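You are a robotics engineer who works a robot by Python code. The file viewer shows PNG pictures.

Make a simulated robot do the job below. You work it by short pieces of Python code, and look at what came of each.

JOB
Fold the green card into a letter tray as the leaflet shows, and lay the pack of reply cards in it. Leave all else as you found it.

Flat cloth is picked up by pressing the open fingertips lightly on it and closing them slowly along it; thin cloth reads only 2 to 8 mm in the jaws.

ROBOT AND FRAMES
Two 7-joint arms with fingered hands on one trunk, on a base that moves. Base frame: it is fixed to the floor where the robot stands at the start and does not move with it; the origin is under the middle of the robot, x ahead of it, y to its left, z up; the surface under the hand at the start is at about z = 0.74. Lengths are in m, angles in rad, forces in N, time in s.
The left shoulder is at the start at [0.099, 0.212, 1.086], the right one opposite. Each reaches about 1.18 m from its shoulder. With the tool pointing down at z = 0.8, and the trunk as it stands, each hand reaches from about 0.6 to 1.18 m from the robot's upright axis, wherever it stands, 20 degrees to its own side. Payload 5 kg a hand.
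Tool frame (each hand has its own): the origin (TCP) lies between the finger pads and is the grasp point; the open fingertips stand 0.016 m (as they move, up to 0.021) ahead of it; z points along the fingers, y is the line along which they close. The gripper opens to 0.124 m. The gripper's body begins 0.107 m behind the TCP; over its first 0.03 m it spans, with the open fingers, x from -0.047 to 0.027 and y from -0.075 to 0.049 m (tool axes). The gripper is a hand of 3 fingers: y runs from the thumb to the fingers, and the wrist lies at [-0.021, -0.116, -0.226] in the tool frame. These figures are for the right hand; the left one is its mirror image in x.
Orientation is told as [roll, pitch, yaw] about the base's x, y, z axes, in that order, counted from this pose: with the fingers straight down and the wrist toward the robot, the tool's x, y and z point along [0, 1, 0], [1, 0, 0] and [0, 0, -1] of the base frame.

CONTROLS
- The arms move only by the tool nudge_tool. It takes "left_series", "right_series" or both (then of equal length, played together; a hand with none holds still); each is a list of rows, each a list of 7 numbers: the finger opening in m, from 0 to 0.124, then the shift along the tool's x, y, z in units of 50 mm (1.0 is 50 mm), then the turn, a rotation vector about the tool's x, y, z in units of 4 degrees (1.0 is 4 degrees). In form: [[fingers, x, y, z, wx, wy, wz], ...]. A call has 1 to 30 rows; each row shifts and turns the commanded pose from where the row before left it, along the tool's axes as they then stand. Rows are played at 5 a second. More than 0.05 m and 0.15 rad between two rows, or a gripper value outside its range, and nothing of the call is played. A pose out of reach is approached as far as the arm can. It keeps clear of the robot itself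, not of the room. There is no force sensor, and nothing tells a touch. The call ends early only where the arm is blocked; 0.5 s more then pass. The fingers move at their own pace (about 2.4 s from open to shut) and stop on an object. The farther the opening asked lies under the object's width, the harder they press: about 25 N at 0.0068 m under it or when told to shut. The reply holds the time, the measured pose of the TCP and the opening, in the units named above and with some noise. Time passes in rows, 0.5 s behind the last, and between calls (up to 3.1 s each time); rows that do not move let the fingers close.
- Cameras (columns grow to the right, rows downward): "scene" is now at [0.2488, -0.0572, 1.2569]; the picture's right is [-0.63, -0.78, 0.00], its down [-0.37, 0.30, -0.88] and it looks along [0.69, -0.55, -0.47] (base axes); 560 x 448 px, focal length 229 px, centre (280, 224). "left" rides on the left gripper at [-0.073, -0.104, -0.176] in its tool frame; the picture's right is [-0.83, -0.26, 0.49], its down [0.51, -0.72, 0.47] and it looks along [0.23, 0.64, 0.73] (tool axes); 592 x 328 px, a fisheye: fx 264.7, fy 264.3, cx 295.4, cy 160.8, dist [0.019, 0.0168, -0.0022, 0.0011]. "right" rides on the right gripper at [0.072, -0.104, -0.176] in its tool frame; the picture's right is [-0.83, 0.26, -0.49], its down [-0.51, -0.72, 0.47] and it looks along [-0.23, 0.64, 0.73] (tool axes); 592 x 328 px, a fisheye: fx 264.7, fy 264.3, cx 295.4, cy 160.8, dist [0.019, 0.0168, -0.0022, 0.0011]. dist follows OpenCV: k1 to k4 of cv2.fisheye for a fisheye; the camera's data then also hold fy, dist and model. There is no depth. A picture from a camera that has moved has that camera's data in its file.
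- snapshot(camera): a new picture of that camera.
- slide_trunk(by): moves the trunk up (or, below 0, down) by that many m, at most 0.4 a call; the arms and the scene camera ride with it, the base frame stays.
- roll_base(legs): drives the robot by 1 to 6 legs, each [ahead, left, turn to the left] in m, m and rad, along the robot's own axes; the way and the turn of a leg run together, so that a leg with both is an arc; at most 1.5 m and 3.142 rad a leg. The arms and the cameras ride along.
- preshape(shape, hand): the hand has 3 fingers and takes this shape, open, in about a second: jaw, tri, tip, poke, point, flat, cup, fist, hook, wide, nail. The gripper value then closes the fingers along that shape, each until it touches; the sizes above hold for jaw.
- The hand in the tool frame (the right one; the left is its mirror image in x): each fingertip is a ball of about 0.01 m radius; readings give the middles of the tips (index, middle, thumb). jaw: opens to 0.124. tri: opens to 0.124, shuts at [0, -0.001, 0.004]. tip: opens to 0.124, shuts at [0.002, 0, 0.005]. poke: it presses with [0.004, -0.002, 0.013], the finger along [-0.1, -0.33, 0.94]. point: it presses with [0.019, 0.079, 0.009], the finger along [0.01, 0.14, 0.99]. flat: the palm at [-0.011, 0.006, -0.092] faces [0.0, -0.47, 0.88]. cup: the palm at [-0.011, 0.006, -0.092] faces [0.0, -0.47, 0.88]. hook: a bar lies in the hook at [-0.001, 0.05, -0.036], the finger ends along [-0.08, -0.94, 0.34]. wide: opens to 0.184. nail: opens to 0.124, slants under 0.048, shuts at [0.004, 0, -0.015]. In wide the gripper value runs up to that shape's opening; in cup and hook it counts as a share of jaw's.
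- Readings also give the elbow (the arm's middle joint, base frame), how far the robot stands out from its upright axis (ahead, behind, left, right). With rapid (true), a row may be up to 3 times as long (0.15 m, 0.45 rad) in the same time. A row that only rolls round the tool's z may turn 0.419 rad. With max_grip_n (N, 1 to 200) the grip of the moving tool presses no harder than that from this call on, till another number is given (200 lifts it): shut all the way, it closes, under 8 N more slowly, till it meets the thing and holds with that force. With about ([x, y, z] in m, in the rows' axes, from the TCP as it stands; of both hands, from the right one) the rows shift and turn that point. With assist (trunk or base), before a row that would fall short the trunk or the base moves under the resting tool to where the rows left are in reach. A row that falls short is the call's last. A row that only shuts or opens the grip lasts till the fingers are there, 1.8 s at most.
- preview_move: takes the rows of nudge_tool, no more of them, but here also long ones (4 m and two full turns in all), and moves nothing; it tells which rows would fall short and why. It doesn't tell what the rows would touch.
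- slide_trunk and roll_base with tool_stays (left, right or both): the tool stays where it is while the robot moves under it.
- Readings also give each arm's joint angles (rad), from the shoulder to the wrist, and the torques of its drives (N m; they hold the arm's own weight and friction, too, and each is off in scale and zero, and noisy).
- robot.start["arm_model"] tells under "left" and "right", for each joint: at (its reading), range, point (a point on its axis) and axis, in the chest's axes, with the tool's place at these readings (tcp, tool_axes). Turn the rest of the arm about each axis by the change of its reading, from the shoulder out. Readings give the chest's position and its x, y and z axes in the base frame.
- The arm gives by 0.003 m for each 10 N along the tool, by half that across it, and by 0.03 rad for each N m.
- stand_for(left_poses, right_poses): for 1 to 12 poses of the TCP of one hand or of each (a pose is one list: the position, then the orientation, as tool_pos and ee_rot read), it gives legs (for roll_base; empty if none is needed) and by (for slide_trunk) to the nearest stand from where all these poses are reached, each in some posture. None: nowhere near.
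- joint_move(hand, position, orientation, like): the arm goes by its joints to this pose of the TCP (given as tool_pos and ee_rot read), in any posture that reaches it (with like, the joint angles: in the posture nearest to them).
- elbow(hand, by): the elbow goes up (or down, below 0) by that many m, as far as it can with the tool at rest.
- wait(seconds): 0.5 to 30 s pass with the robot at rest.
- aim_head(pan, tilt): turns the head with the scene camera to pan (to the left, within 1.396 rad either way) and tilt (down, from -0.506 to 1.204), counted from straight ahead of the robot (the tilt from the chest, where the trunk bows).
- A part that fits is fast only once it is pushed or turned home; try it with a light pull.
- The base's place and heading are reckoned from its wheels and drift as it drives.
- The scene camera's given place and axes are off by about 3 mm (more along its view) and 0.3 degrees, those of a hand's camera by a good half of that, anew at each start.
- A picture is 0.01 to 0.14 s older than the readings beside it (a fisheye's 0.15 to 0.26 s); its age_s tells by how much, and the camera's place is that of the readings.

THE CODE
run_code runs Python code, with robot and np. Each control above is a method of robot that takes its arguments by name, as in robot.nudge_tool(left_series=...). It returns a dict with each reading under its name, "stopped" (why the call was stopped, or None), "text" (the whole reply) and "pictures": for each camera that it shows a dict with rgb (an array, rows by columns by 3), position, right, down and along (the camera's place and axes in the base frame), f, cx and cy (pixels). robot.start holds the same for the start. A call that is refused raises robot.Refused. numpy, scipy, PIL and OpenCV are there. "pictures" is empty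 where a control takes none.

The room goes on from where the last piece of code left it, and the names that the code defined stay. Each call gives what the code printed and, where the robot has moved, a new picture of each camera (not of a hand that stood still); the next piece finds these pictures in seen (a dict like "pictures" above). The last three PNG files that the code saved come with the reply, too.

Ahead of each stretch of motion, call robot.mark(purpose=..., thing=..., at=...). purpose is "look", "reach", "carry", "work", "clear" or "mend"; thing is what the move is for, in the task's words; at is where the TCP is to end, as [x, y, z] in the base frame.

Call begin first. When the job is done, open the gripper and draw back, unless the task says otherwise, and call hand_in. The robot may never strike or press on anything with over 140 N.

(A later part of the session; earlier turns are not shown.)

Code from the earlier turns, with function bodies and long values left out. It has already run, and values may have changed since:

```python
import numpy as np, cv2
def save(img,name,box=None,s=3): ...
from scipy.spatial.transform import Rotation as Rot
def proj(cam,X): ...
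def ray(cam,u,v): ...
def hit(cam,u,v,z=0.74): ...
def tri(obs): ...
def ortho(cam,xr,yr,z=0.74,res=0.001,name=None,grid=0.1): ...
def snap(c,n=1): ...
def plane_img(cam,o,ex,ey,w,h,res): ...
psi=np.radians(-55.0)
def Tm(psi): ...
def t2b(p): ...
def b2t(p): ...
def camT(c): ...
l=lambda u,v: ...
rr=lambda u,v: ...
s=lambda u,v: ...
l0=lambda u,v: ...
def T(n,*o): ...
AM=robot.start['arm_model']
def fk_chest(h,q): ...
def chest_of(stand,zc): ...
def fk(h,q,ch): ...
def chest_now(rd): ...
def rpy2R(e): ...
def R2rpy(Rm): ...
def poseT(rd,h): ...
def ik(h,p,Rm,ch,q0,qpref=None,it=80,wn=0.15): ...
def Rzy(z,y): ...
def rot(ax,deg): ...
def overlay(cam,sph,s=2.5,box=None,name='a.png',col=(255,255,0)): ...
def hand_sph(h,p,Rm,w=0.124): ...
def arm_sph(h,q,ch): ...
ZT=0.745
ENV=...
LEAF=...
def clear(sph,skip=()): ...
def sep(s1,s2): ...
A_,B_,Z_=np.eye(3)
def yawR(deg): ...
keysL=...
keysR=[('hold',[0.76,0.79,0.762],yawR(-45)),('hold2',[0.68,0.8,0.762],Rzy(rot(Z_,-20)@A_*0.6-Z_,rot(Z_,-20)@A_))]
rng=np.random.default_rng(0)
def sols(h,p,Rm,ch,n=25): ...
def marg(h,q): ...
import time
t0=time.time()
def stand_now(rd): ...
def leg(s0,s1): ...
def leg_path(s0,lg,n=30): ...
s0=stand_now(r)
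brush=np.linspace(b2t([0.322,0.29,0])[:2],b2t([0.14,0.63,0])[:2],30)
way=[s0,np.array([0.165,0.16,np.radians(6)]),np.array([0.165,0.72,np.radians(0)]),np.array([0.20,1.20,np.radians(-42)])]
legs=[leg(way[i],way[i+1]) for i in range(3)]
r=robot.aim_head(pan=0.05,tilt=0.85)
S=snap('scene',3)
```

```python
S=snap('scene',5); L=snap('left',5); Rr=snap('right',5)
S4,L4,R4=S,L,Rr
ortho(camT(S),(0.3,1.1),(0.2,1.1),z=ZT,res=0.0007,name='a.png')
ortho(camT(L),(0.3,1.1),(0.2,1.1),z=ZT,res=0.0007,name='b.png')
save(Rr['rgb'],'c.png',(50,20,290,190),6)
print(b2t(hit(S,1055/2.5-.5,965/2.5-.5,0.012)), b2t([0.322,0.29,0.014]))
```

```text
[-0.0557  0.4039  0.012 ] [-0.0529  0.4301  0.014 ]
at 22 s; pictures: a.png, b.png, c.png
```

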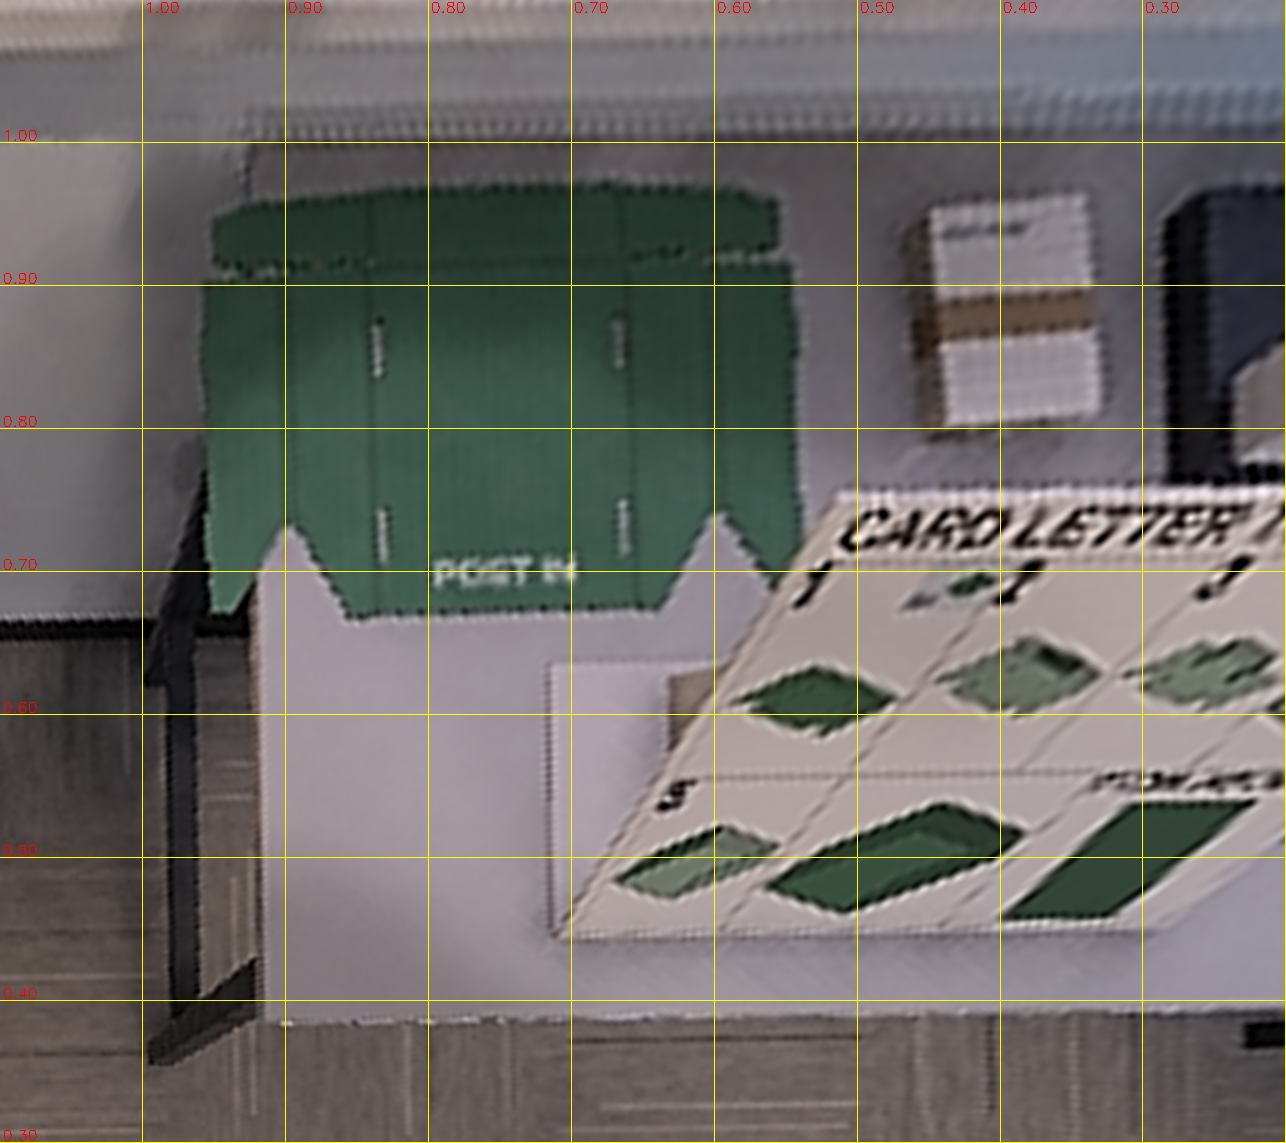

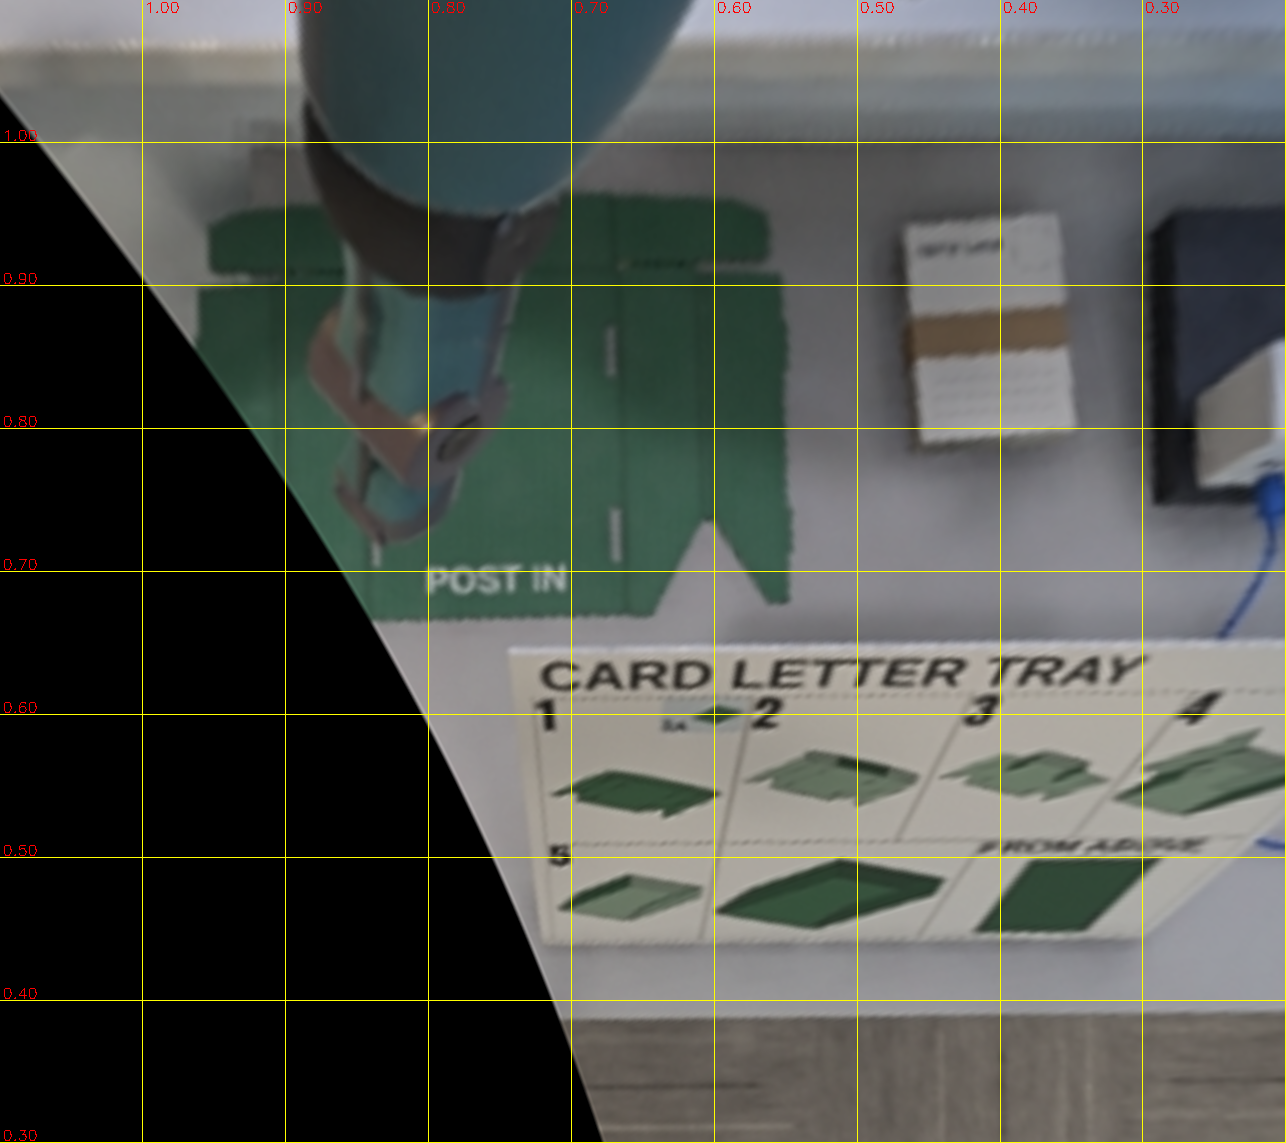

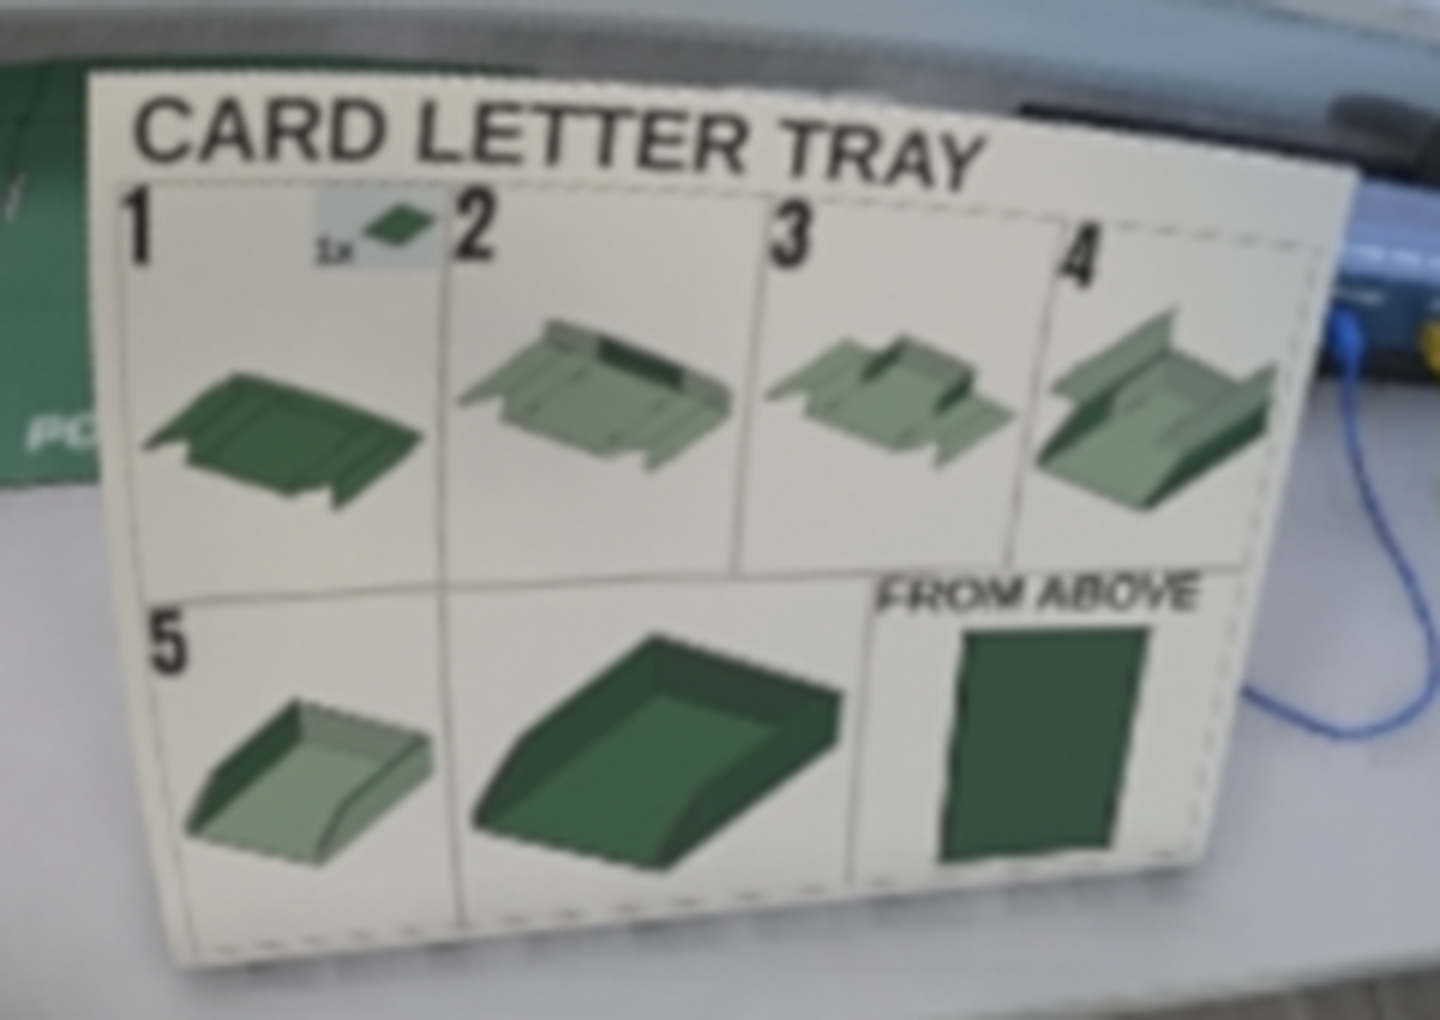

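```python
RD=dict(r)
CH=chest_now(RD)
TIP_PT={'right':np.array([0.019,0.079,0.009]),'left':np.array([-0.019,0.079,0.009])}
def point_sph(h,p,Rm):
    sx=1 if h=='right' else -1
    loc=[([-0.021,-0.116,-0.226],0.055),([-0.021,-0.083,-0.182],0.038),([-0.012,-0.045,-0.145],0.035),([-0.006,-0.01,-0.118],0.03),([0.078,-0.116,-0.19],0.024),([0.04,-0.1,-0.18],0.014),
         ([0.01,0.03,-0.09],0.016),([-0.016,0.03,-0.09],0.014),([-0.012,0.035,-0.05],0.018),([-0.012,0.01,-0.035],0.02),([0.008,-0.025,-0.1],0.021),([0.008,-0.03,-0.065],0.022),([0.005,-0.015,-0.035],0.02)]
    for f in np.linspace(0,1,6): loc.append((np.array([0.017,0.068,-0.06])*(1-f)+f*np.array([0.019,0.077,0.0]),0.011))
    return [(p+Rm@(np.array(c)*[sx,1,1]),rad) for c,rad in loc]
def interp(keys,step=0.03,ang=0.12):
    out=[keys[0]]
    for (p0,R0_,w0),(p1,R1_,w1) in zip(keys[:-1],keys[1:]):
        rv=Rot.from_matrix(R0_.T@R1_).as_rotvec(); n=int(np.ceil(max(np.linalg.norm(np.array(p1)-p0)/step,np.linalg.norm(rv)/ang,1)))
        for i in range(1,n+1):
            f=i/n; out.append((np.array(p0)*(1-f)+f*np.array(p1),R0_@Rot.from_rotvec(rv*f).as_matrix(),w0*(1-f)+w1*f))
    return out
def track(h,path,q0,ch,sphf=None,verbose=True,every=3,other=None,skip=()):
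    q=np.array(q0); qs=[]
    for i,(p,Rm,w) in enumerate(path):
        q,e=ik(h,p,Rm,ch,q,it=40); qs.append(q)
        sp=arm_sph(h,q,ch)+(hand_sph(h,p,Rm,w) if sphf is None else sphf(h,p,Rm))
        cl=clear(sp,skip); k=min(cl,key=cl.get)
        if verbose and (i%every==0 or i==len(path)-1 or e>1e-3): print(i,np.round(p,3),np.round(q,2),'e%.3f m%.2f'%(e,marg(h,q)),k,'%.3f'%cl[k],'el',np.round(fk(h,q,ch)[2][3],2),'' if other is None else 'sep %.3f'%sep(sp,other))
    return qs
Rh=yawR(-40); ph=np.array([0.73,0.745,0.749])-Rh@TIP_PT['right']
so=sols('right',ph,Rh,CH,40)
for q in sorted(so,key=lambda q:fk('right',q,CH)[2][3][2]):
    cl=clear(arm_sph('right',q,CH)); k=min(cl,key=cl.get); print(np.round(q,2),'m%.2f'%marg('right',q),k,round(cl[k],3),np.round(fk('right',q,CH)[2][3],2))
pR,RR=poseT(RD,'right'); pL,RL=poseT(RD,'left'); print(pR,pL)
path=interp([(pR,RR,.12),(np.array([0.5,0.8,1.12]),Rh,.12),(ph+[-0.03,0.06,0.2],Rh,.12),(ph,Rh,.12)])
track('right',path,RD['right_joint angles'],CH,point_sph);
```

```text
[ 0.31 -0.06 -0.33  1.73 -0.23 -1.25  0.34] m0.34 leaf 0.098 [0.15 0.99 0.89]
[ 0.39  0.11 -0.5   1.73 -0.13 -1.28  0.54] m0.51 leaf 0.089 [0.13 0.92 0.9 ]
[ 0.46  0.21 -0.63  1.73 -0.07 -1.3   0.68] m0.62 leaf 0.083 [0.12 0.86 0.91]
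[ 0.25 -0.37 -0.04  1.73 -0.37 -1.15 -0.02] m0.03 leaf 0.113 [0.21 1.12 0.92]
[ 0.62  0.38 -0.89  1.73  0.06 -1.3   0.94] m0.71 leaf 0.073 [0.12 0.77 0.96]
[ 0.64  0.39 -0.92  1.73  0.07 -1.29  0.96] m0.71 leaf 0.072 [0.12 0.76 0.96]
[ 0.66  0.41 -0.96  1.73  0.09 -1.29  0.99] m0.71 leaf 0.071 [0.12 0.75 0.97]
[ 0.9   0.51 -1.28  1.73  0.21 -1.26  1.25] m0.75 leaf 0.062 [0.15 0.68 1.04]
[ 1.21  0.54 -1.69  1.73  0.33 -1.18  1.55] m0.79 leaf 0.055 [0.2  0.63 1.13]
[ 1.56  0.42 -2.17  1.73 -2.69  1.04 -1.22] m0.17 leaf 0.05 [0.28 0.61 1.25]
[ 1.77  0.22 -2.5   1.73 -2.64  0.9  -0.9 ] m0.07 leaf 0.049 [0.36 0.65 1.34]
[0.2086 0.4865 1.1323] [0.6299 0.6755 1.2387]
0 [0.209 0.487 1.132] [ 0.14  2.37 -0.58  2.21  1.01 -0.1   1.21] e0.000 m0.20 leaf 0.320 el [-0.13  0.72  1.69] 
3 [0.267 0.549 1.13 ] [ 0.16  2.24 -0.4   2.33  0.96 -0.39  1.29] e0.000 m0.18 leaf 0.268 el [-0.16  0.7   1.65] 
6 [0.325 0.612 1.127] [ 0.01  2.15 -0.12  2.43  0.91 -0.63  1.44] e0.000 m0.08 leaf 0.217 el [-0.14  0.66  1.61] 
9 [0.383 0.675 1.125] [-0.27  2.21  0.22  2.48  0.87 -0.8   1.65] e0.000 m0.03 leaf 0.167 el [-0.06  0.63  1.61] 
10 [0.403 0.696 1.124] [-0.35  2.26  0.32  2.48  0.86 -0.84  1.73] e0.006 m0.03 leaf 0.152 el [-0.03  0.62  1.61] 
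11 [0.422 0.716 1.123] [-0.41  2.32  0.4   2.48  0.86 -0.87  1.81] e0.008 m0.03 leaf 0.138 el [0.   0.62 1.62] 
12 [0.442 0.737 1.122] [-0.47  2.39  0.47  2.48  0.87 -0.9   1.88] e0.006 m0.03 leaf 0.126 el [0.04 0.62 1.63] 
15 [0.5  0.8  1.12] [-0.63  2.54  0.71  2.45  0.94 -1.03  1.99] e0.000 m0.03 leaf 0.108 el [0.14 0.62 1.62] 
18 [0.548 0.815 1.059] [-0.97  2.54  0.93  2.34  0.84 -1.21  1.95] e0.000 m0.03 leaf 0.069 el [0.19 0.58 1.5 ] 
20 [0.58  0.826 1.019] [-1.12  2.54  1.02  2.26  0.77 -1.27  1.92] e0.026 m0.03 leaf 0.074 el [0.21 0.57 1.45] 
21 [0.595 0.831 0.998] [-1.12  2.54  1.    2.22  0.75 -1.25  1.95] e0.061 m0.03 leaf 0.070 el [0.21 0.57 1.45] 
22 [0.611 0.836 0.978] [-1.12  2.54  0.98  2.18  0.73 -1.24  1.98] e0.096 m0.03 leaf 0.074 el [0.2  0.57 1.45] 
23 [0.627 0.841 0.958] [-1.12  2.54  0.97  2.14  0.71 -1.22  2.  ] e0.131 m0.03 leaf 0.084 el [0.2  0.57 1.45] 
24 [0.631 0.834 0.933] [-1.12  2.54  0.93  2.11  0.67 -1.19  2.03] e0.148 m0.03 leaf 0.081 el [0.2  0.57 1.44] 
25 [0.635 0.826 0.908] [-1.12  2.54  0.89  2.08  0.64 -1.16  2.06] e0.167 m0.03 leaf 0.078 el [0.2  0.57 1.44] 
26 [0.639 0.819 0.883] [-1.12  2.54  0.85  2.04  0.6  -1.13  2.09] e0.188 m0.03 leaf 0.074 el [0.2  0.57 1.44] 
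27 [0.642 0.811 0.858] [-1.12  2.54  0.82  2.01  0.56 -1.1   2.12] e0.209 m0.03 leaf 0.074 el [0.2  0.57 1.44] 
28 [0.646 0.804 0.833] [-1.12  2.54  0.79  1.98  0.53 -1.07  2.15] e0.232 m0.03 leaf 0.069 el [0.2  0.57 1.44] 
29 [0.65  0.796 0.808] [-1.12  2.54  0.76  1.94  0.49 -1.05  2.18] e0.257 m0.03 table 0.052 el [0.2  0.57 1.44] 
30 [0.654 0.789 0.783] [-1.12  2.54  0.74  1.91  0.46 -1.02  2.21] e0.282 m0.03 table 0.027 el [0.2  0.57 1.44] 
31 [0.657 0.781 0.758] [-1.12  2.54  0.71  1.88  0.43 -1.    2.24] e0.308 m0.03 table 0.002 el [0.2  0.57 1.44]
at 22 s; pictures: none, as the robot has not moved
```

```python
def earpose(th,phi,hinge_a,bE,s=0.07,t=0.026,zc=0.7465):
    tv=np.cos(np.radians(th))*A_+np.sin(np.radians(th))*Z_; n=-np.sin(np.radians(th))*A_+np.cos(np.radians(th))*Z_
    z=-(np.cos(np.radians(phi))*B_+np.sin(np.radians(phi))*tv)
    return np.array([hinge_a,bE+s,zc])+t*tv, Rzy(z,-n)
pe,Re=earpose(0,-22,0.897,0.898)
ppre=pe-0.13*Re[:,2]
print(pe,ppre,np.degrees(Rot.from_matrix(RL.T@Re).magnitude()))
for nm,(p_,R_) in (('pre',(ppre,Re)),('flat',(pe,Re)),('up',earpose(105,15,0.897,0.898))):
    print(nm)
    for q in sorted(sols('left',p_,R_,CH,40),key=lambda q:q[2]):
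        cl=clear(arm_sph('left',q,CH)); k=min(cl,key=cl.get)
        if cl[k]>0.02: print(np.round(q,2),'m%.2f'%marg('left',q),k,round(cl[k],3),np.round(fk('left',q,CH)[2][3],2))
Rmid=Rzy([0.45,-0.6,-0.65],[0.85,0.2,0.3])
path=interp([(pL,RL,.12),(np.array([0.78,0.95,0.98]),Rmid,.1),(ppre,Re,.05),(pe,Re,.05)]+[(*earpose(th,-22+37*th/105,0.897,0.898),0.0) for th in range(0,106,15)])
qs=track('left',path,RD['left_joint angles'],CH);
```

```text
[0.923  0.968  0.7465] [0.8743 1.0885 0.7465] 160.158350763191
pre
[ 1.52  0.98 -2.54  1.67 -1.14 -0.59 -0.47] m0.03 wall2 0.162 [0.78 1.47 1.27]
[ 1.51  0.99 -2.52  1.67 -1.15 -0.58 -0.48] m0.04 wall2 0.163 [0.78 1.48 1.26]
[ 1.21  1.12 -2.06  1.67  1.99  0.38  2.47] m0.50 wall2 0.178 [0.74 1.54 1.22]
[ 0.68  1.16 -1.36  1.67  2.21  0.17  2.03] m0.65 wall2 0.196 [0.68 1.6  1.17]
[ 0.64  1.15 -1.31  1.67 -0.88 -0.16 -1.18] m0.84 wall2 0.197 [0.68 1.6  1.16]
[ 0.44  1.12 -1.03  1.67  2.83  0.1   1.31] m0.03 wall2 0.206 [0.65 1.62 1.14]
[ 0.44  1.12 -1.03  1.67  2.83  0.1   1.31] m0.03 wall2 0.206 [0.65 1.62 1.14]
[ 0.41  1.11 -0.99  1.67 -0.14 -0.1  -2.01] m0.84 wall2 0.208 [0.65 1.62 1.13]
[ 0.39  1.1  -0.96  1.67 -0.01 -0.09 -2.16] m0.84 wall2 0.209 [0.64 1.62 1.13]
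[ 0.33  1.08 -0.88  1.67 -2.83  0.1   0.63] m0.03 wall2 0.212 [0.63 1.62 1.12]
[ 0.32  1.08 -0.86  1.67 -2.77  0.1   0.57] m0.09 wall2 0.213 [0.63 1.62 1.12]
[ 0.25  1.04 -0.75  1.67  0.72 -0.13 -2.97] m0.03 wall2 0.217 [0.61 1.63 1.1 ]
[ 0.22  1.03 -0.71  1.67 -2.34  0.14  0.07] m0.53 wall2 0.219 [0.61 1.63 1.1 ]
[-0.02  0.4   0.13  1.67 -2.06  0.78 -0.88] m0.80 drawers 0.19 [0.4  1.53 0.93]
[ 0.13 -0.01  0.54  1.67 -2.28  1.17 -1.19] m0.39 sill 0.247 [0.33 1.36 0.88]
[ 0.16 -0.07  0.61  1.67 -2.32  1.23 -1.25] m0.33 sill 0.245 [0.33 1.33 0.88]
[ 0.25 -0.18  0.76  1.67 -2.42  1.33 -1.36] m0.22 sill 0.241 [0.33 1.27 0.89]
[ 0.33 -0.25  0.87  1.67 -2.49  1.4  -1.45] m0.15 sill 0.238 [0.33 1.22 0.9 ]
[ 1.36 -0.25  2.27  1.67 -0.31 -1.61  0.63] m0.15 sill 0.186 [0.59 1.01 1.15]
[ 1.43 -0.18  2.38  1.67 -0.4  -1.57  0.54] m0.19 sill 0.18 [0.62 1.02 1.18]
[ 1.52 -0.07  2.54  1.67 -0.52 -1.5   0.39] m0.03 sill 0.172 [0.67 1.04 1.22]
flat
[ 1.48  0.83 -2.37  1.5  -1.01 -0.45 -0.5 ] m0.20 sill 0.115 [0.79 1.4  1.24]
[ 1.34  0.9  -2.12  1.5  -0.97 -0.34 -0.69] m0.44 sill 0.118 [0.77 1.44 1.21]
[ 1.29  0.92 -2.05  1.5   2.2   0.31  2.39] m0.52 sill 0.119 [0.77 1.45 1.2 ]
[ 1.28  0.92 -2.03  1.5  -0.94 -0.3  -0.77] m0.54 sill 0.119 [0.77 1.45 1.2 ]
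[ 1.07  0.96 -1.72  1.5  -0.71 -0.2  -1.14] m0.85 sill 0.123 [0.74 1.48 1.16]
[ 1.05  0.96 -1.69  1.5   2.46  0.19  1.96] m0.40 sill 0.123 [0.74 1.49 1.16]
[ 1.05  0.96 -1.69  1.5   2.46  0.19  1.95] m0.40 sill 0.123 [0.74 1.49 1.16]
[ 1.    0.96 -1.61  1.5   2.57  0.17  1.81] m0.29 sill 0.124 [0.73 1.49 1.15]
[ 0.91  0.96 -1.47  1.5   2.83  0.15  1.49] m0.03 sill 0.126 [0.72 1.5  1.13]
[ 0.91  0.96 -1.47  1.5   2.83  0.15  1.49] m0.03 sill 0.126 [0.72 1.5  1.13]
[ 0.91  0.96 -1.47  1.5   2.83  0.15  1.49] m0.03 sill 0.126 [0.72 1.5  1.13]
[ 0.91  0.96 -1.47  1.5   2.83  0.15  1.49] m0.03 sill 0.126 [0.72 1.5  1.13]
[ 0.89  0.96 -1.44  1.5  -0.24 -0.14 -1.74] m1.02 sill 0.126 [0.72 1.51 1.13]
[ 0.74  0.94 -1.23  1.5  -2.83  0.15  0.75] m0.03 sill 0.13 [0.69 1.52 1.1 ]
[ 0.74  0.94 -1.23  1.5  -2.83  0.15  0.75] m0.03 sill 0.13 [0.69 1.52 1.1 ]
[ 0.74  0.94 -1.23  1.5  -2.83  0.15  0.75] m0.03 sill 0.13 [0.69 1.52 1.1 ]
[ 0.7   0.93 -1.16  1.5  -2.69  0.16  0.58] m0.17 sill 0.131 [0.69 1.52 1.1 ]
[ 0.69  0.93 -1.14  1.5   0.49 -0.16 -2.61] m0.39 sill 0.131 [0.68 1.52 1.09]
[ 0.58  0.89 -0.97  1.5   0.76 -0.21 -2.97] m0.03 sill 0.134 [0.66 1.53 1.07]
[ 0.43  0.8  -0.7   1.5   0.96 -0.32  2.96] m0.04 sill 0.139 [0.62 1.53 1.03]
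[ 0.35  0.72 -0.53  1.5   1.01 -0.41  2.79] m0.21 sill 0.143 [0.59 1.52 1.  ]
[ 0.31  0.66 -0.43  1.5   1.02 -0.47  2.7 ] m0.30 sill 0.146 [0.57 1.51 0.98]
[ 0.24  0.44 -0.13  1.5   0.97 -0.68  2.46] m0.54 sill 0.154 [0.5  1.47 0.93]
[ 0.28  0.04  0.33  1.5   0.78 -1.02  2.09] m0.44 sill 0.163 [0.4  1.32 0.89]
[ 0.32 -0.04  0.44  1.5   0.72 -1.08  2.01] m0.36 sill 0.164 [0.39 1.28 0.89]
[ 1.56 -0.17  2.52  1.5  -0.49 -1.28  0.54] m0.04 sill 0.132 [0.64 1.01 1.23]
[ 1.56 -0.16  2.54  1.5  -0.5  -1.27  0.53] m0.03 sill 0.131 [0.64 1.01 1.24]
up
[ 1.39  0.68 -2.54  1.41  2.2   1.32  0.89] m0.03 sill 0.132 [0.78 1.34 1.19]
[ 1.22  0.81 -2.19  1.41  2.02  1.15  0.79] m0.37 sill 0.145 [0.76 1.41 1.16]
[ 1.21  0.82 -2.17  1.41 -1.13 -1.14 -2.36] m0.39 sill 0.146 [0.76 1.42 1.16]
[ 1.04  0.87 -1.89  1.41 -1.25 -1.02 -2.42] m0.59 sill 0.158 [0.73 1.46 1.13]
[ 1.    0.88 -1.83  1.41 -1.28 -0.99 -2.43] m0.58 sill 0.16 [0.73 1.46 1.13]
[ 0.86  0.89 -1.6   1.41  1.77  0.89  0.69] m0.97 sill 0.17 [0.7  1.49 1.1 ]
[ 0.62  0.87 -1.22  1.41  1.6   0.73  0.66] m1.11 sill 0.181 [0.66 1.51 1.06]
[ 0.31  0.71 -0.66  1.41  1.21  0.44  0.75] m1.11 sill 0.196 [0.57 1.53 0.99]
[ 0.29  0.68 -0.61  1.41  1.15  0.41  0.77] m1.08 sill 0.197 [0.56 1.52 0.98]
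[ 0.22  0.58 -0.41  1.41  0.81  0.3   0.98] m0.98 sill 0.203 [0.52 1.51 0.95]
[ 0.18  0.49 -0.27  1.41 -2.75 -0.25 -1.85] m0.12 sill 0.208 [0.49 1.49 0.93]
[ 0.17  0.45 -0.21  1.41  0.15  0.23  1.49] m0.85 sill 0.209 [0.47 1.48 0.93]
[ 0.17  0.44 -0.21  1.41  0.14  0.23  1.5 ] m0.84 sill 0.21 [0.47 1.48 0.93]
[ 0.16  0.42 -0.18  1.41  0.02  0.23  1.59] m0.82 sill 0.21 [0.46 1.48 0.92]
[ 0.16  0.41 -0.17  1.41 -0.04  0.23  1.64] m0.81 sill 0.211 [0.46 1.48 0.92]
[ 0.16  0.39 -0.14  1.41 -0.17  0.23  1.75] m0.79 sill 0.212 [0.45 1.47 0.92]
[ 0.15  0.36 -0.1   1.41  2.83 -0.24 -1.28] m0.03 sill 0.213 [0.45 1.46 0.91]
[ 0.15  0.36 -0.1   1.41  2.81 -0.24 -1.27] m0.05 sill 0.213 [0.45 1.46 0.91]
[ 1.35 -0.22  2.45  1.41  0.24 -1.68 -1.33] m0.12 sill 0.173 [0.6  1.01 1.15]
[ 1.39 -0.17  2.54  1.41  0.16 -1.69 -1.4 ] m0.03 sill 0.167 [0.62 1.02 1.16]
[ 1.39 -0.17  2.54  1.41  0.16 -1.69 -1.4 ] m0.03 sill 0.167 [0.62 1.02 1.16]
[ 1.39 -0.17  2.54  1.41  0.16 -1.69 -1.4 ] m0.03 sill 0.167 [0.62 1.02 1.16]
0 [0.63  0.675 1.239] [ 1.42  0.18 -0.93  1.79  0.6  -1.96  1.06] e0.000 m0.05 leaf 0.215 el [0.71 1.1  1.22] 
3 [0.662 0.734 1.183] [ 1.25  0.35 -0.94  2.02  0.42 -1.89  1.25] e0.000 m0.11 leaf 0.156 el [0.73 1.19 1.15] 
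6 [0.694 0.793 1.128] [ 1.07  0.51 -0.95  2.18  0.2  -1.79  1.44] e0.000 m0.22 leaf 0.129 el [0.72 1.28 1.1 ] 
9 [0.726 0.852 1.072] [ 0.87  0.65 -0.95  2.27 -0.05 -1.66  1.66] e0.000 m0.25 leaf 0.148 el [0.7  1.38 1.07] 
12 [0.759 0.911 1.017] [ 0.67  0.77 -0.94  2.27 -0.32 -1.54  1.95] e0.000 m0.25 leaf 0.201 el [0.67 1.47 1.05] 
15 [0.785 0.958 0.967] [ 0.51  0.82 -0.89  2.22 -0.44 -1.45  2.26] e0.000 m0.30 sill 0.156 el [0.64 1.52 1.04] 
18 [0.801 0.981 0.928] [ 0.4   0.86 -0.76  2.18 -0.28 -1.32  2.53] e0.000 m0.33 sill 0.123 el [0.62 1.55 1.04] 
21 [0.817 1.004 0.889] [ 0.3   0.89 -0.65  2.12 -0.11 -1.14  2.77] e0.000 m0.23 sill 0.101 el [0.6  1.58 1.05] 
24 [0.832 1.027 0.85 ] [ 0.2   0.91 -0.55  2.04  0.07 -0.91  2.97] e0.000 m0.03 sill 0.095 el [0.59 1.61 1.05] 
27 [0.848 1.05  0.811] [ 0.08  0.85 -0.38  1.93  0.32 -0.69  2.97] e0.000 m0.03 sill 0.106 el [0.55 1.62 1.04] 
30 [0.864 1.073 0.772] [ 0.06  0.88 -0.39  1.78  0.67 -0.44  2.97] e0.000 m0.03 sill 0.110 el [0.55 1.63 1.04] 
33 [0.884 1.064 0.746] [ 0.19  0.92 -0.57  1.64  1.01 -0.25  2.91] e0.000 m0.09 sill 0.096 el [0.59 1.61 1.06] 
36 [0.913 0.992 0.746] [ 0.34  0.8  -0.61  1.54  0.99 -0.34  2.89] e0.000 m0.11 sill 0.045 el [0.6  1.55 1.02] 
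39 [0.923 0.968 0.749] [ 0.39  0.76 -0.63  1.49  0.94 -0.31  2.84] e0.000 m0.16 table 0.031 el [0.6  1.53 1.01] 
42 [0.921 0.968 0.755] [ 0.36  0.76 -0.63  1.47  0.78 -0.18  2.72] e0.000 m0.29 table 0.032 el [0.6  1.53 1.01] 
45 [0.918 0.968 0.761] [ 0.33  0.73 -0.59  1.45  0.61 -0.08  2.59] e0.000 m0.42 table 0.033 el [0.58 1.53 1.  ] 
48 [0.914 0.968 0.766] [ 0.29  0.68 -0.52  1.43  0.44 -0.01  2.44] e0.000 m0.57 table 0.035 el [0.56 1.52 0.98] 
51 [0.908 0.968 0.77 ] [ 0.25  0.63 -0.43  1.42  0.27  0.05  2.26] e0.000 m0.74 table 0.037 el [0.54 1.52 0.97] 
54 [0.901 0.968 0.772] [ 0.21  0.55 -0.33  1.41  0.11  0.11  2.08] e0.000 m0.93 table 0.039 el [0.51 1.51 0.95] 
57 [0.895 0.968 0.772] [ 0.18  0.46 -0.22  1.41 -0.04  0.17  1.87] e0.000 m0.86 table 0.041 el [0.48 1.49 0.93] 
59 [0.89  0.968 0.772] [ 0.16  0.39 -0.14  1.41 -0.14  0.23  1.72] e0.000 m0.80 table 0.042 el [0.46 1.47 0.92]
at 22 s; pictures: none, as the robot has not moved
```

```python
from scipy.interpolate import CubicSpline, PchipInterpolator
from scipy.spatial.transform import RotationSpline
CMD={h:[*poseT(RD,h),0.124] for h in ('left','right')}
def smooth(keys,step=0.04,ang=0.13,ease=True,nmin=2,n=None):
    Pp=np.array([k[0] for k in keys],float); Rs=Rot.from_matrix(np.array([k[1] for k in keys])); W=np.array([k[2] for k in keys],float)
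    d=[max(np.linalg.norm(Pp[i+1]-Pp[i])/step,(Rs[i].inv()*Rs[i+1]).magnitude()/ang,abs(W[i+1]-W[i])/0.012,1e-3) for i in range(len(keys)-1)]
    s=np.r_[0,np.cumsum(d)]
    fp=PchipInterpolator(s,Pp); fw=PchipInterpolator(s,W)
    from scipy.spatial.transform import Slerp
    fr=Slerp(s,Rs)
    ss=np.linspace(0,s[-1],400); pp=fp(ss); rr_=fr(ss); ww=fw(ss)
    dd=np.maximum(np.maximum(np.linalg.norm(np.diff(pp,axis=0),axis=1)/step,(rr_[:-1].inv()*rr_[1:]).magnitude()/ang),np.abs(np.diff(ww))/0.012)+1e-9
    u=np.r_[0,np.cumsum(dd)]
    N=max(nmin,int(np.ceil(u[-1]))+(2 if ease and u[-1]>2 else 0)) if n is None else n
    v=np.ones(N)
    if ease and N>4: v[0]=v[-1]=0.35; v[1]=v[-2]=0.75
    t=np.cumsum(v)/v.sum()*u[-1]; si=np.clip(np.interp(t,u,ss),0,s[-1])
    return [(fp(x),fr(x).as_matrix(),float(fw(x))) for x in si]
def rows_of(h,path,start=None):
    p,Rm,_=CMD[h] if start is None else start; rows=[]
    for p1,R1_,w in path:
        rows.append([float(np.clip(w,0,0.184))]+[float(x) for x in Rm.T@(np.array(p1)-p)/0.05]+[float(x) for x in Rot.from_matrix(Rm.T@R1_).as_rotvec()/np.radians(4)])
        p,Rm=np.array(p1),R1_
    return rows
def status(rd=None,hs=('left','right')):
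    rd=RD if rd is None else rd
    for h in hs:
        p,Rm=poseT(rd,h); q=np.array(rd[h+'_joint angles']); ch=chest_now(rd)
        cl=clear(arm_sph(h,q,ch)); k=min(cl,key=cl.get)
        print(h,'p',p,'err mm',np.round((p-CMD[h][0])*1e3,1),'rot deg',np.round(np.degrees(Rot.from_matrix(Rm@CMD[h][1].T).as_rotvec()),1),'w',rd[h+'_grip_width'],'q',np.round(q,2),'el',np.round(b2t(rd[h+'_elbow']),2),k,round(cl[k],3))
def play(left=None,right=None,preview=False,**kw):
    global RD
    paths={h:list(pa) for h,pa in (('left',left),('right',right)) if pa}
    N=max(len(v) for v in paths.values())
    for h in paths: paths[h]+= [paths[h][-1]]*(N-len(paths[h]))
    if preview:
        a={h+'_series':rows_of(h,paths[h][:30]) for h in paths}; x=robot.preview_move(**a); print(N,'rows;',x['text']); return x
    for i in range(0,N,30):
        a={h+'_series':rows_of(h,paths[h][i:i+30]) for h in paths}
        RD=robot.nudge_tool(**a,**kw)
        for h in paths: CMD[h]=list(paths[h][i:i+30][-1])
        if RD['stopped']:
            print('STOPPED',RD['stopped']); print(RD['text']); break
    status(RD,tuple(paths)); return RD
def cur(h): return tuple(CMD[h])
def mark(purpose,thing,p): robot.mark(purpose=purpose,thing=thing,at=[round(float(x),4) for x in t2b(p)])
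def handcam(h,p,Rm):
    c=dict(L4 if h=='left' else R4); sx=1 if h=='right' else -1
    c['position']=p+Rm@np.array([0.073*sx,-0.104,-0.176]); c['right']=Rm@np.array([-0.83,0.26*sx,-0.49*sx]); c['down']=Rm@np.array([-0.51*sx,-0.72,0.47]); c['along']=Rm@np.array([-0.23*sx,0.64,0.73]); return c
CARDPTS=np.array([[0.67,0.55,ZT],[0.96,0.56,ZT],[0.95,0.95,ZT],[0.67,0.95,ZT],[0.8,0.75,ZT]])
Rmid=Rzy([0.40,-0.65,-0.65],[0.8,0.15,0.1])
pathL=smooth([cur('left'),(np.array([0.76,0.96,0.99]),Rmid,.085),(ppre,Re,.045)])
for i,(p_,R_,w) in enumerate(pathL):
    if i%2==0: print(i,np.round(p_,3),np.round(proj(handcam('left',p_,R_),CARDPTS)).astype(int).tolist())
track('left',pathL,RD['left_joint angles'],CH,every=4)
play(left=pathL,preview=True);
```

```text
0 [0.634 0.686 1.231] [[404, 225], [315, 193], [252, 304], [326, 363], [326, 273]]
2 [0.655 0.737 1.191] [[419, 231], [330, 187], [244, 293], [313, 367], [329, 271]]
4 [0.68  0.795 1.146] [[439, 244], [352, 186], [241, 278], [300, 371], [338, 270]]
6 [0.704 0.852 1.099] [[461, 266], [379, 192], [244, 263], [291, 374], [352, 273]]
8 [0.729 0.906 1.051] [[481, 301], [408, 211], [255, 251], [282, 381], [369, 285]]
10 [0.752 0.948 1.006] [[491, 349], [430, 242], [268, 245], [269, 391], [381, 308]]
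12 [0.772 0.977 0.966] [[477, 378], [438, 256], [278, 225], [255, 383], [382, 315]]
14 [0.79  1.002 0.928] [[450, 390], [441, 260], [294, 201], [248, 369], [380, 313]]
16 [0.808 1.025 0.893] [[420, 398], [440, 270], [314, 186], [241, 361], [375, 316]]
18 [0.824 1.046 0.859] [[385, 400], [434, 282], [336, 183], [233, 355], [366, 322]]
20 [0.839 1.063 0.827] [[349, 394], [421, 293], [356, 191], [220, 349], [350, 326]]
22 [0.852 1.077 0.798] [[314, 379], [402, 300], [368, 207], [205, 339], [330, 326]]
24 [0.864 1.085 0.771] [[281, 357], [380, 302], [371, 226], [187, 323], [307, 319]]
26 [0.873 1.088 0.75 ] [[255, 332], [359, 297], [367, 242], [170, 304], [287, 307]]
0 [0.634 0.686 1.231] [ 1.39  0.2  -0.93  1.83  0.58 -1.96  1.09] e0.000 m0.05 leaf 0.206 el [0.72 1.11 1.21] 
4 [0.68  0.795 1.146] [ 1.1   0.48 -0.9   2.18  0.32 -1.85  1.39] e0.000 m0.16 leaf 0.146 el [0.73 1.27 1.11] 
8 [0.729 0.906 1.051] [ 0.71  0.74 -0.86  2.35 -0.1  -1.61  1.81] e0.000 m0.17 leaf 0.190 el [0.68 1.45 1.05] 
12 [0.772 0.977 0.966] [ 0.4   0.82 -0.76  2.27 -0.35 -1.42  2.34] e0.000 m0.24 sill 0.168 el [0.61 1.54 1.03] 
16 [0.808 1.025 0.893] [ 0.2   0.9  -0.57  2.17 -0.11 -1.12  2.74] e0.000 m0.26 sill 0.115 el [0.58 1.6  1.05] 
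20 [0.839 1.063 0.827] [ 0.06  0.91 -0.41  2.    0.18 -0.76  2.97] e0.000 m0.03 sill 0.102 el [0.56 1.64 1.06] 
24 [0.864 1.085 0.771] [ 0.04  0.9  -0.39  1.79  0.65 -0.42  2.97] e0.000 m0.03 sill 0.111 el [0.55 1.64 1.05] 
27 [0.874 1.089 0.746] [ 0.14  0.97 -0.57  1.67  1.01 -0.2   2.93] e0.000 m0.07 sill 0.106 el [0.58 1.63 1.07] 
28 rows; every row is in reach
left fingertips at the last pose, as now bent (base frame): [[1.399, -0.102, 0.675], [1.377, -0.089, 0.674], [1.392, -0.095, 0.818]]
at 22 s; pictures: scene
```

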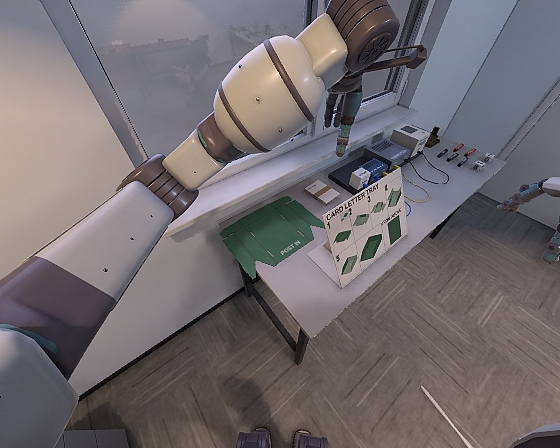

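```python
mark("reach","green card's left ear",ppre)
play(left=pathL[:15])
L=snap('left',4); L5=L; S=snap('scene',2)
save(L['rgb'],'a.png',None,2.5)
ortho(camT(L),(0.6,1.05),(0.45,1.02),z=ZT,res=0.0004,name='b.png',grid=0.05);
```

```text
left p [0.7905 1.0014 0.9291] err mm [ 0.3 -0.5  0.7] rot deg [-0.4  0.   0.1] w 0.0751 q [ 0.5   0.99 -0.93  2.22 -0.21 -1.32  2.75] el [0.65 1.57 1.1 ] drawers 0.252
at 26 s; pictures: scene, left, a.png, b.png
```

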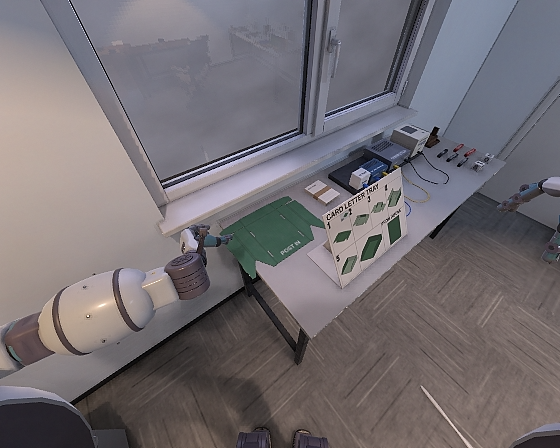

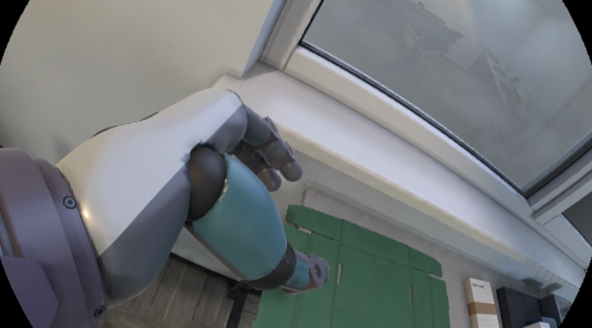

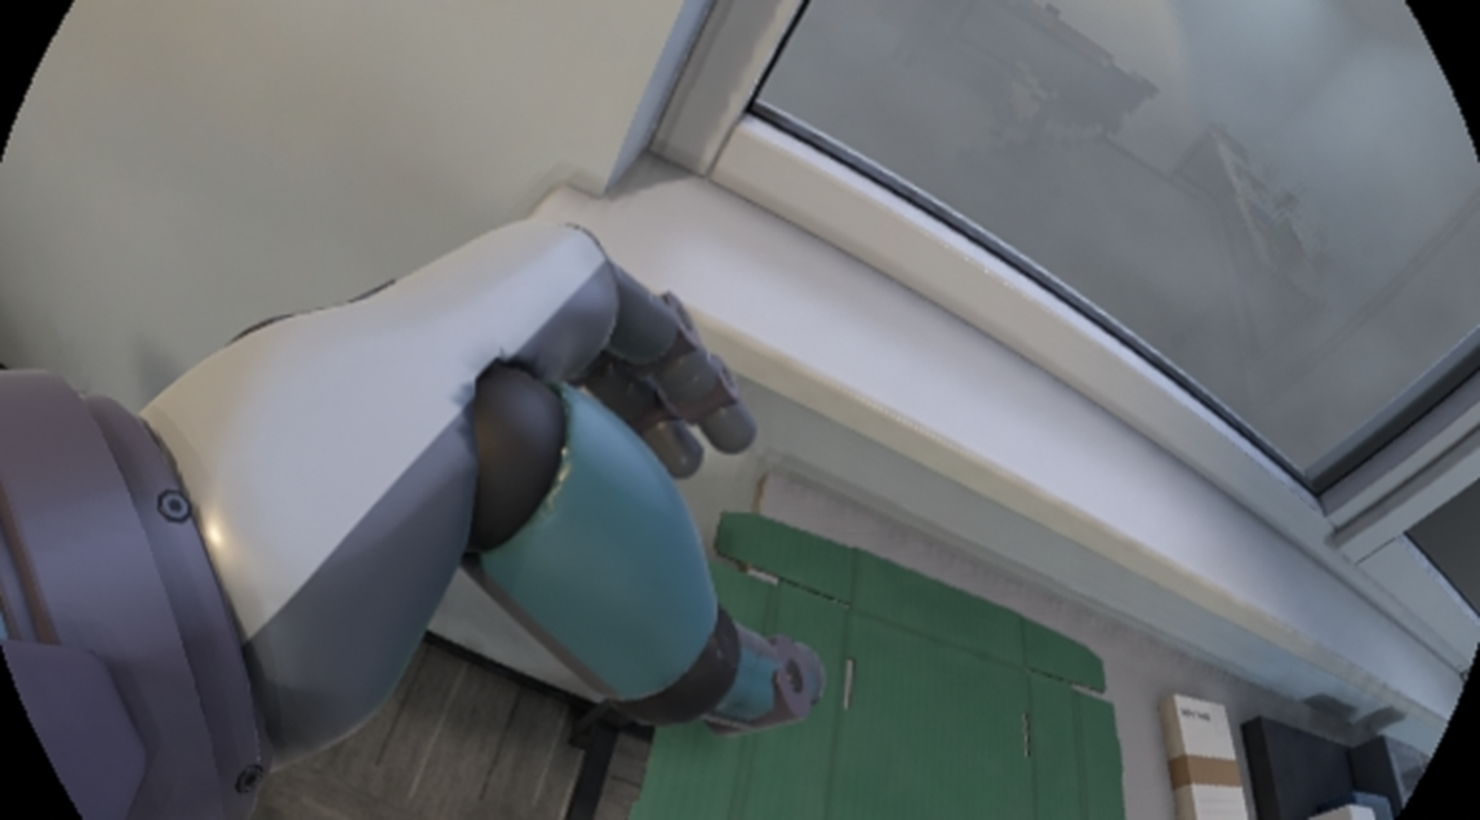

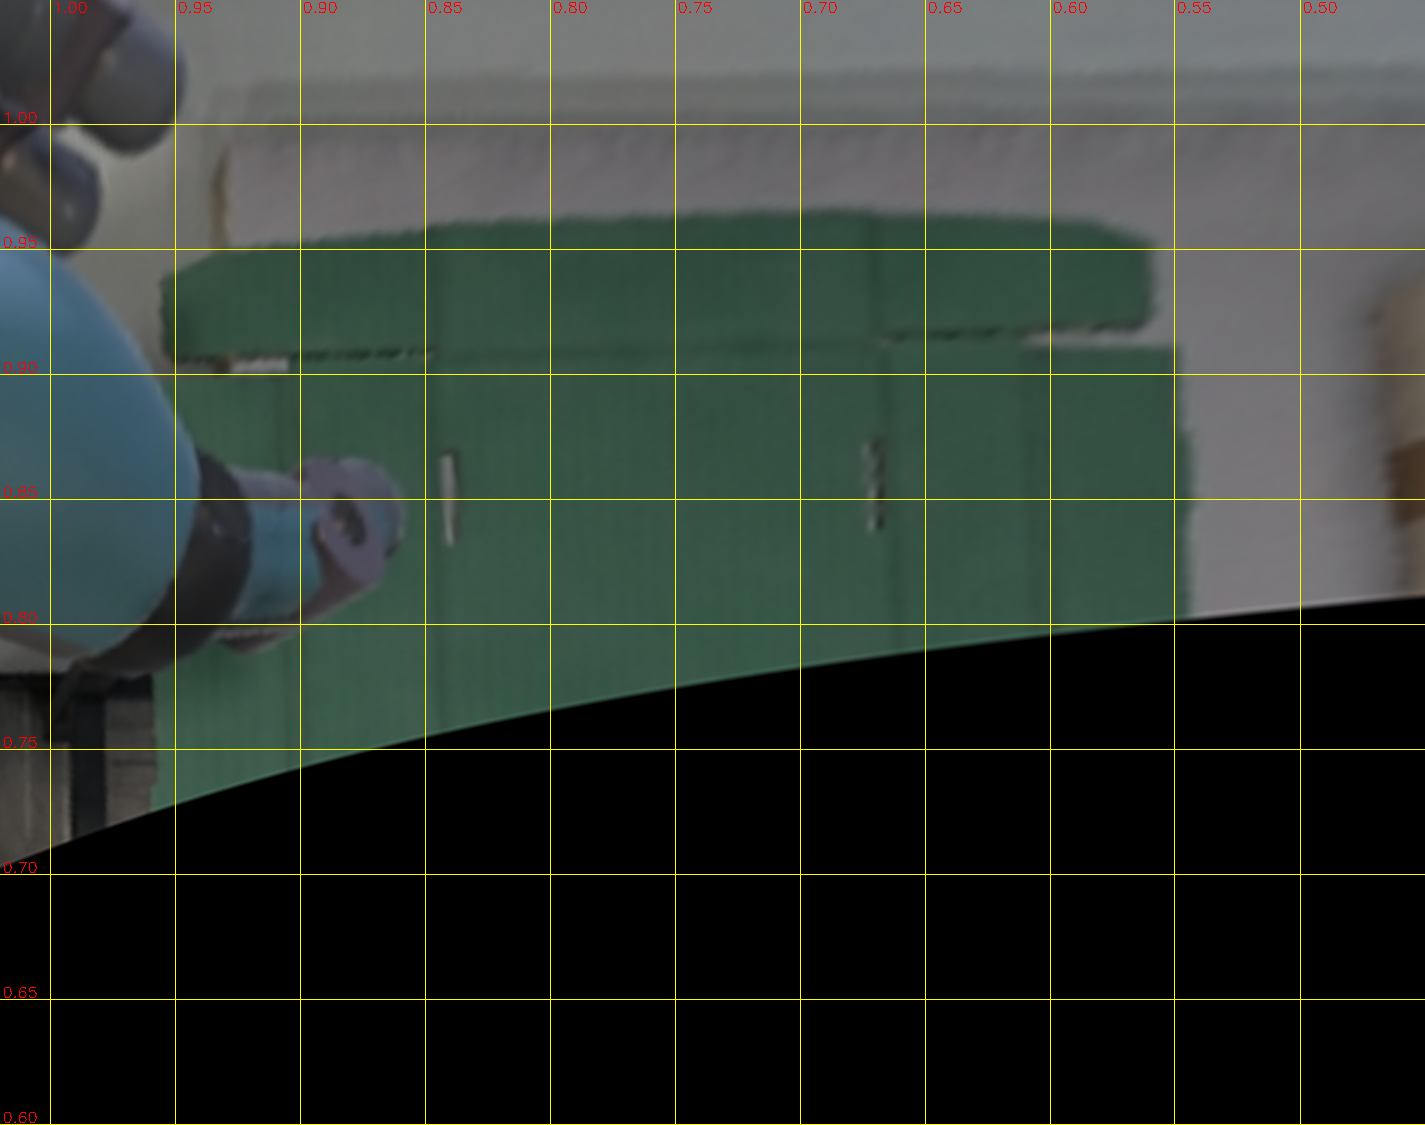

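```python
ENV['table']=([0.385,-1,ZT-0.03],[1.03,0.928,ZT])
pe,Re=earpose(0,-22,0.895,0.905); ppre=pe-0.11*Re[:,2]
pathL=smooth([cur('left'),(ppre,Re,.045)])
play(left=pathL,preview=True)
play(left=pathL)
L=snap('left',4); L6=L
save(L['rgb'],'a.png',None,2.5)
CH=chest_now(RD)
Rpre=rot(rot(Z_,-40)@B_,-25)@yawR(-40); ppreR=np.array([0.58,0.87,1.06])
q0=np.array(RD['right_joint angles'])
qg,e=ik('right',ppreR,Rpre,CH,[0.45,0.3,-0.65,2.0,0,-1.3,0.7],qpref=np.array([0.45,0.3,-0.65,2.0,0,-1.3,0.7])); print(qg,e)
for f in np.linspace(0,1,11):
    q=q0+(qg-q0)*f; p_,R_,pts,_=fk('right',q,CH); cl=clear(arm_sph('right',q,CH)+hand_sph('right',p_,R_)); k=min(cl,key=cl.get); print(np.round(p_,2),np.round(pts[3],2),k,round(cl[k],3))
```

```text
14 rows; every row is in reach
left fingertips at the last pose, as now bent (base frame): [[1.391, -0.113, 0.699], [1.372, -0.101, 0.698], [1.385, -0.108, 0.794]]
left p [0.8831 1.0756 0.7459] err mm [ 3.3 -1.4 -0.6] rot deg [-0.1 -0.1 -0. ] w 0.0457 q [ 0.03  0.7  -0.2   1.65  1.15 -0.48  2.52] el [0.5  1.6  0.99] drawers 0.161
[ 0.4559  0.2365 -0.7711  2.4324 -0.4107 -1.6607  0.6718] 5.248250889598835e-05
[0.21 0.49 1.13] [-0.13  0.72  1.69] leaf 0.329
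[0.2  0.51 1.06] [-0.18  0.68  1.61] leaf 0.295
[0.22 0.54 1.  ] [-0.21  0.66  1.52] leaf 0.25
[0.25 0.57 0.95] [-0.23  0.64  1.42] leaf 0.196
[0.3  0.61 0.91] [-0.22  0.64  1.32] leaf 0.14
[0.35 0.65 0.9 ] [-0.2   0.64  1.22] leaf 0.085
[0.41 0.69 0.9 ] [-0.16  0.67  1.13] leaf 0.038
[0.47 0.74 0.92] [-0.11  0.7   1.05] leaf 0.005
[0.52 0.78 0.96] [-0.04  0.74  0.98] leaf 0.003
[0.56 0.83 1.  ] [0.03 0.8  0.94] leaf 0.047
[0.58 0.87 1.06] [0.11 0.86 0.91] leaf 0.112
at 29 s; pictures: scene, left, a.png
```

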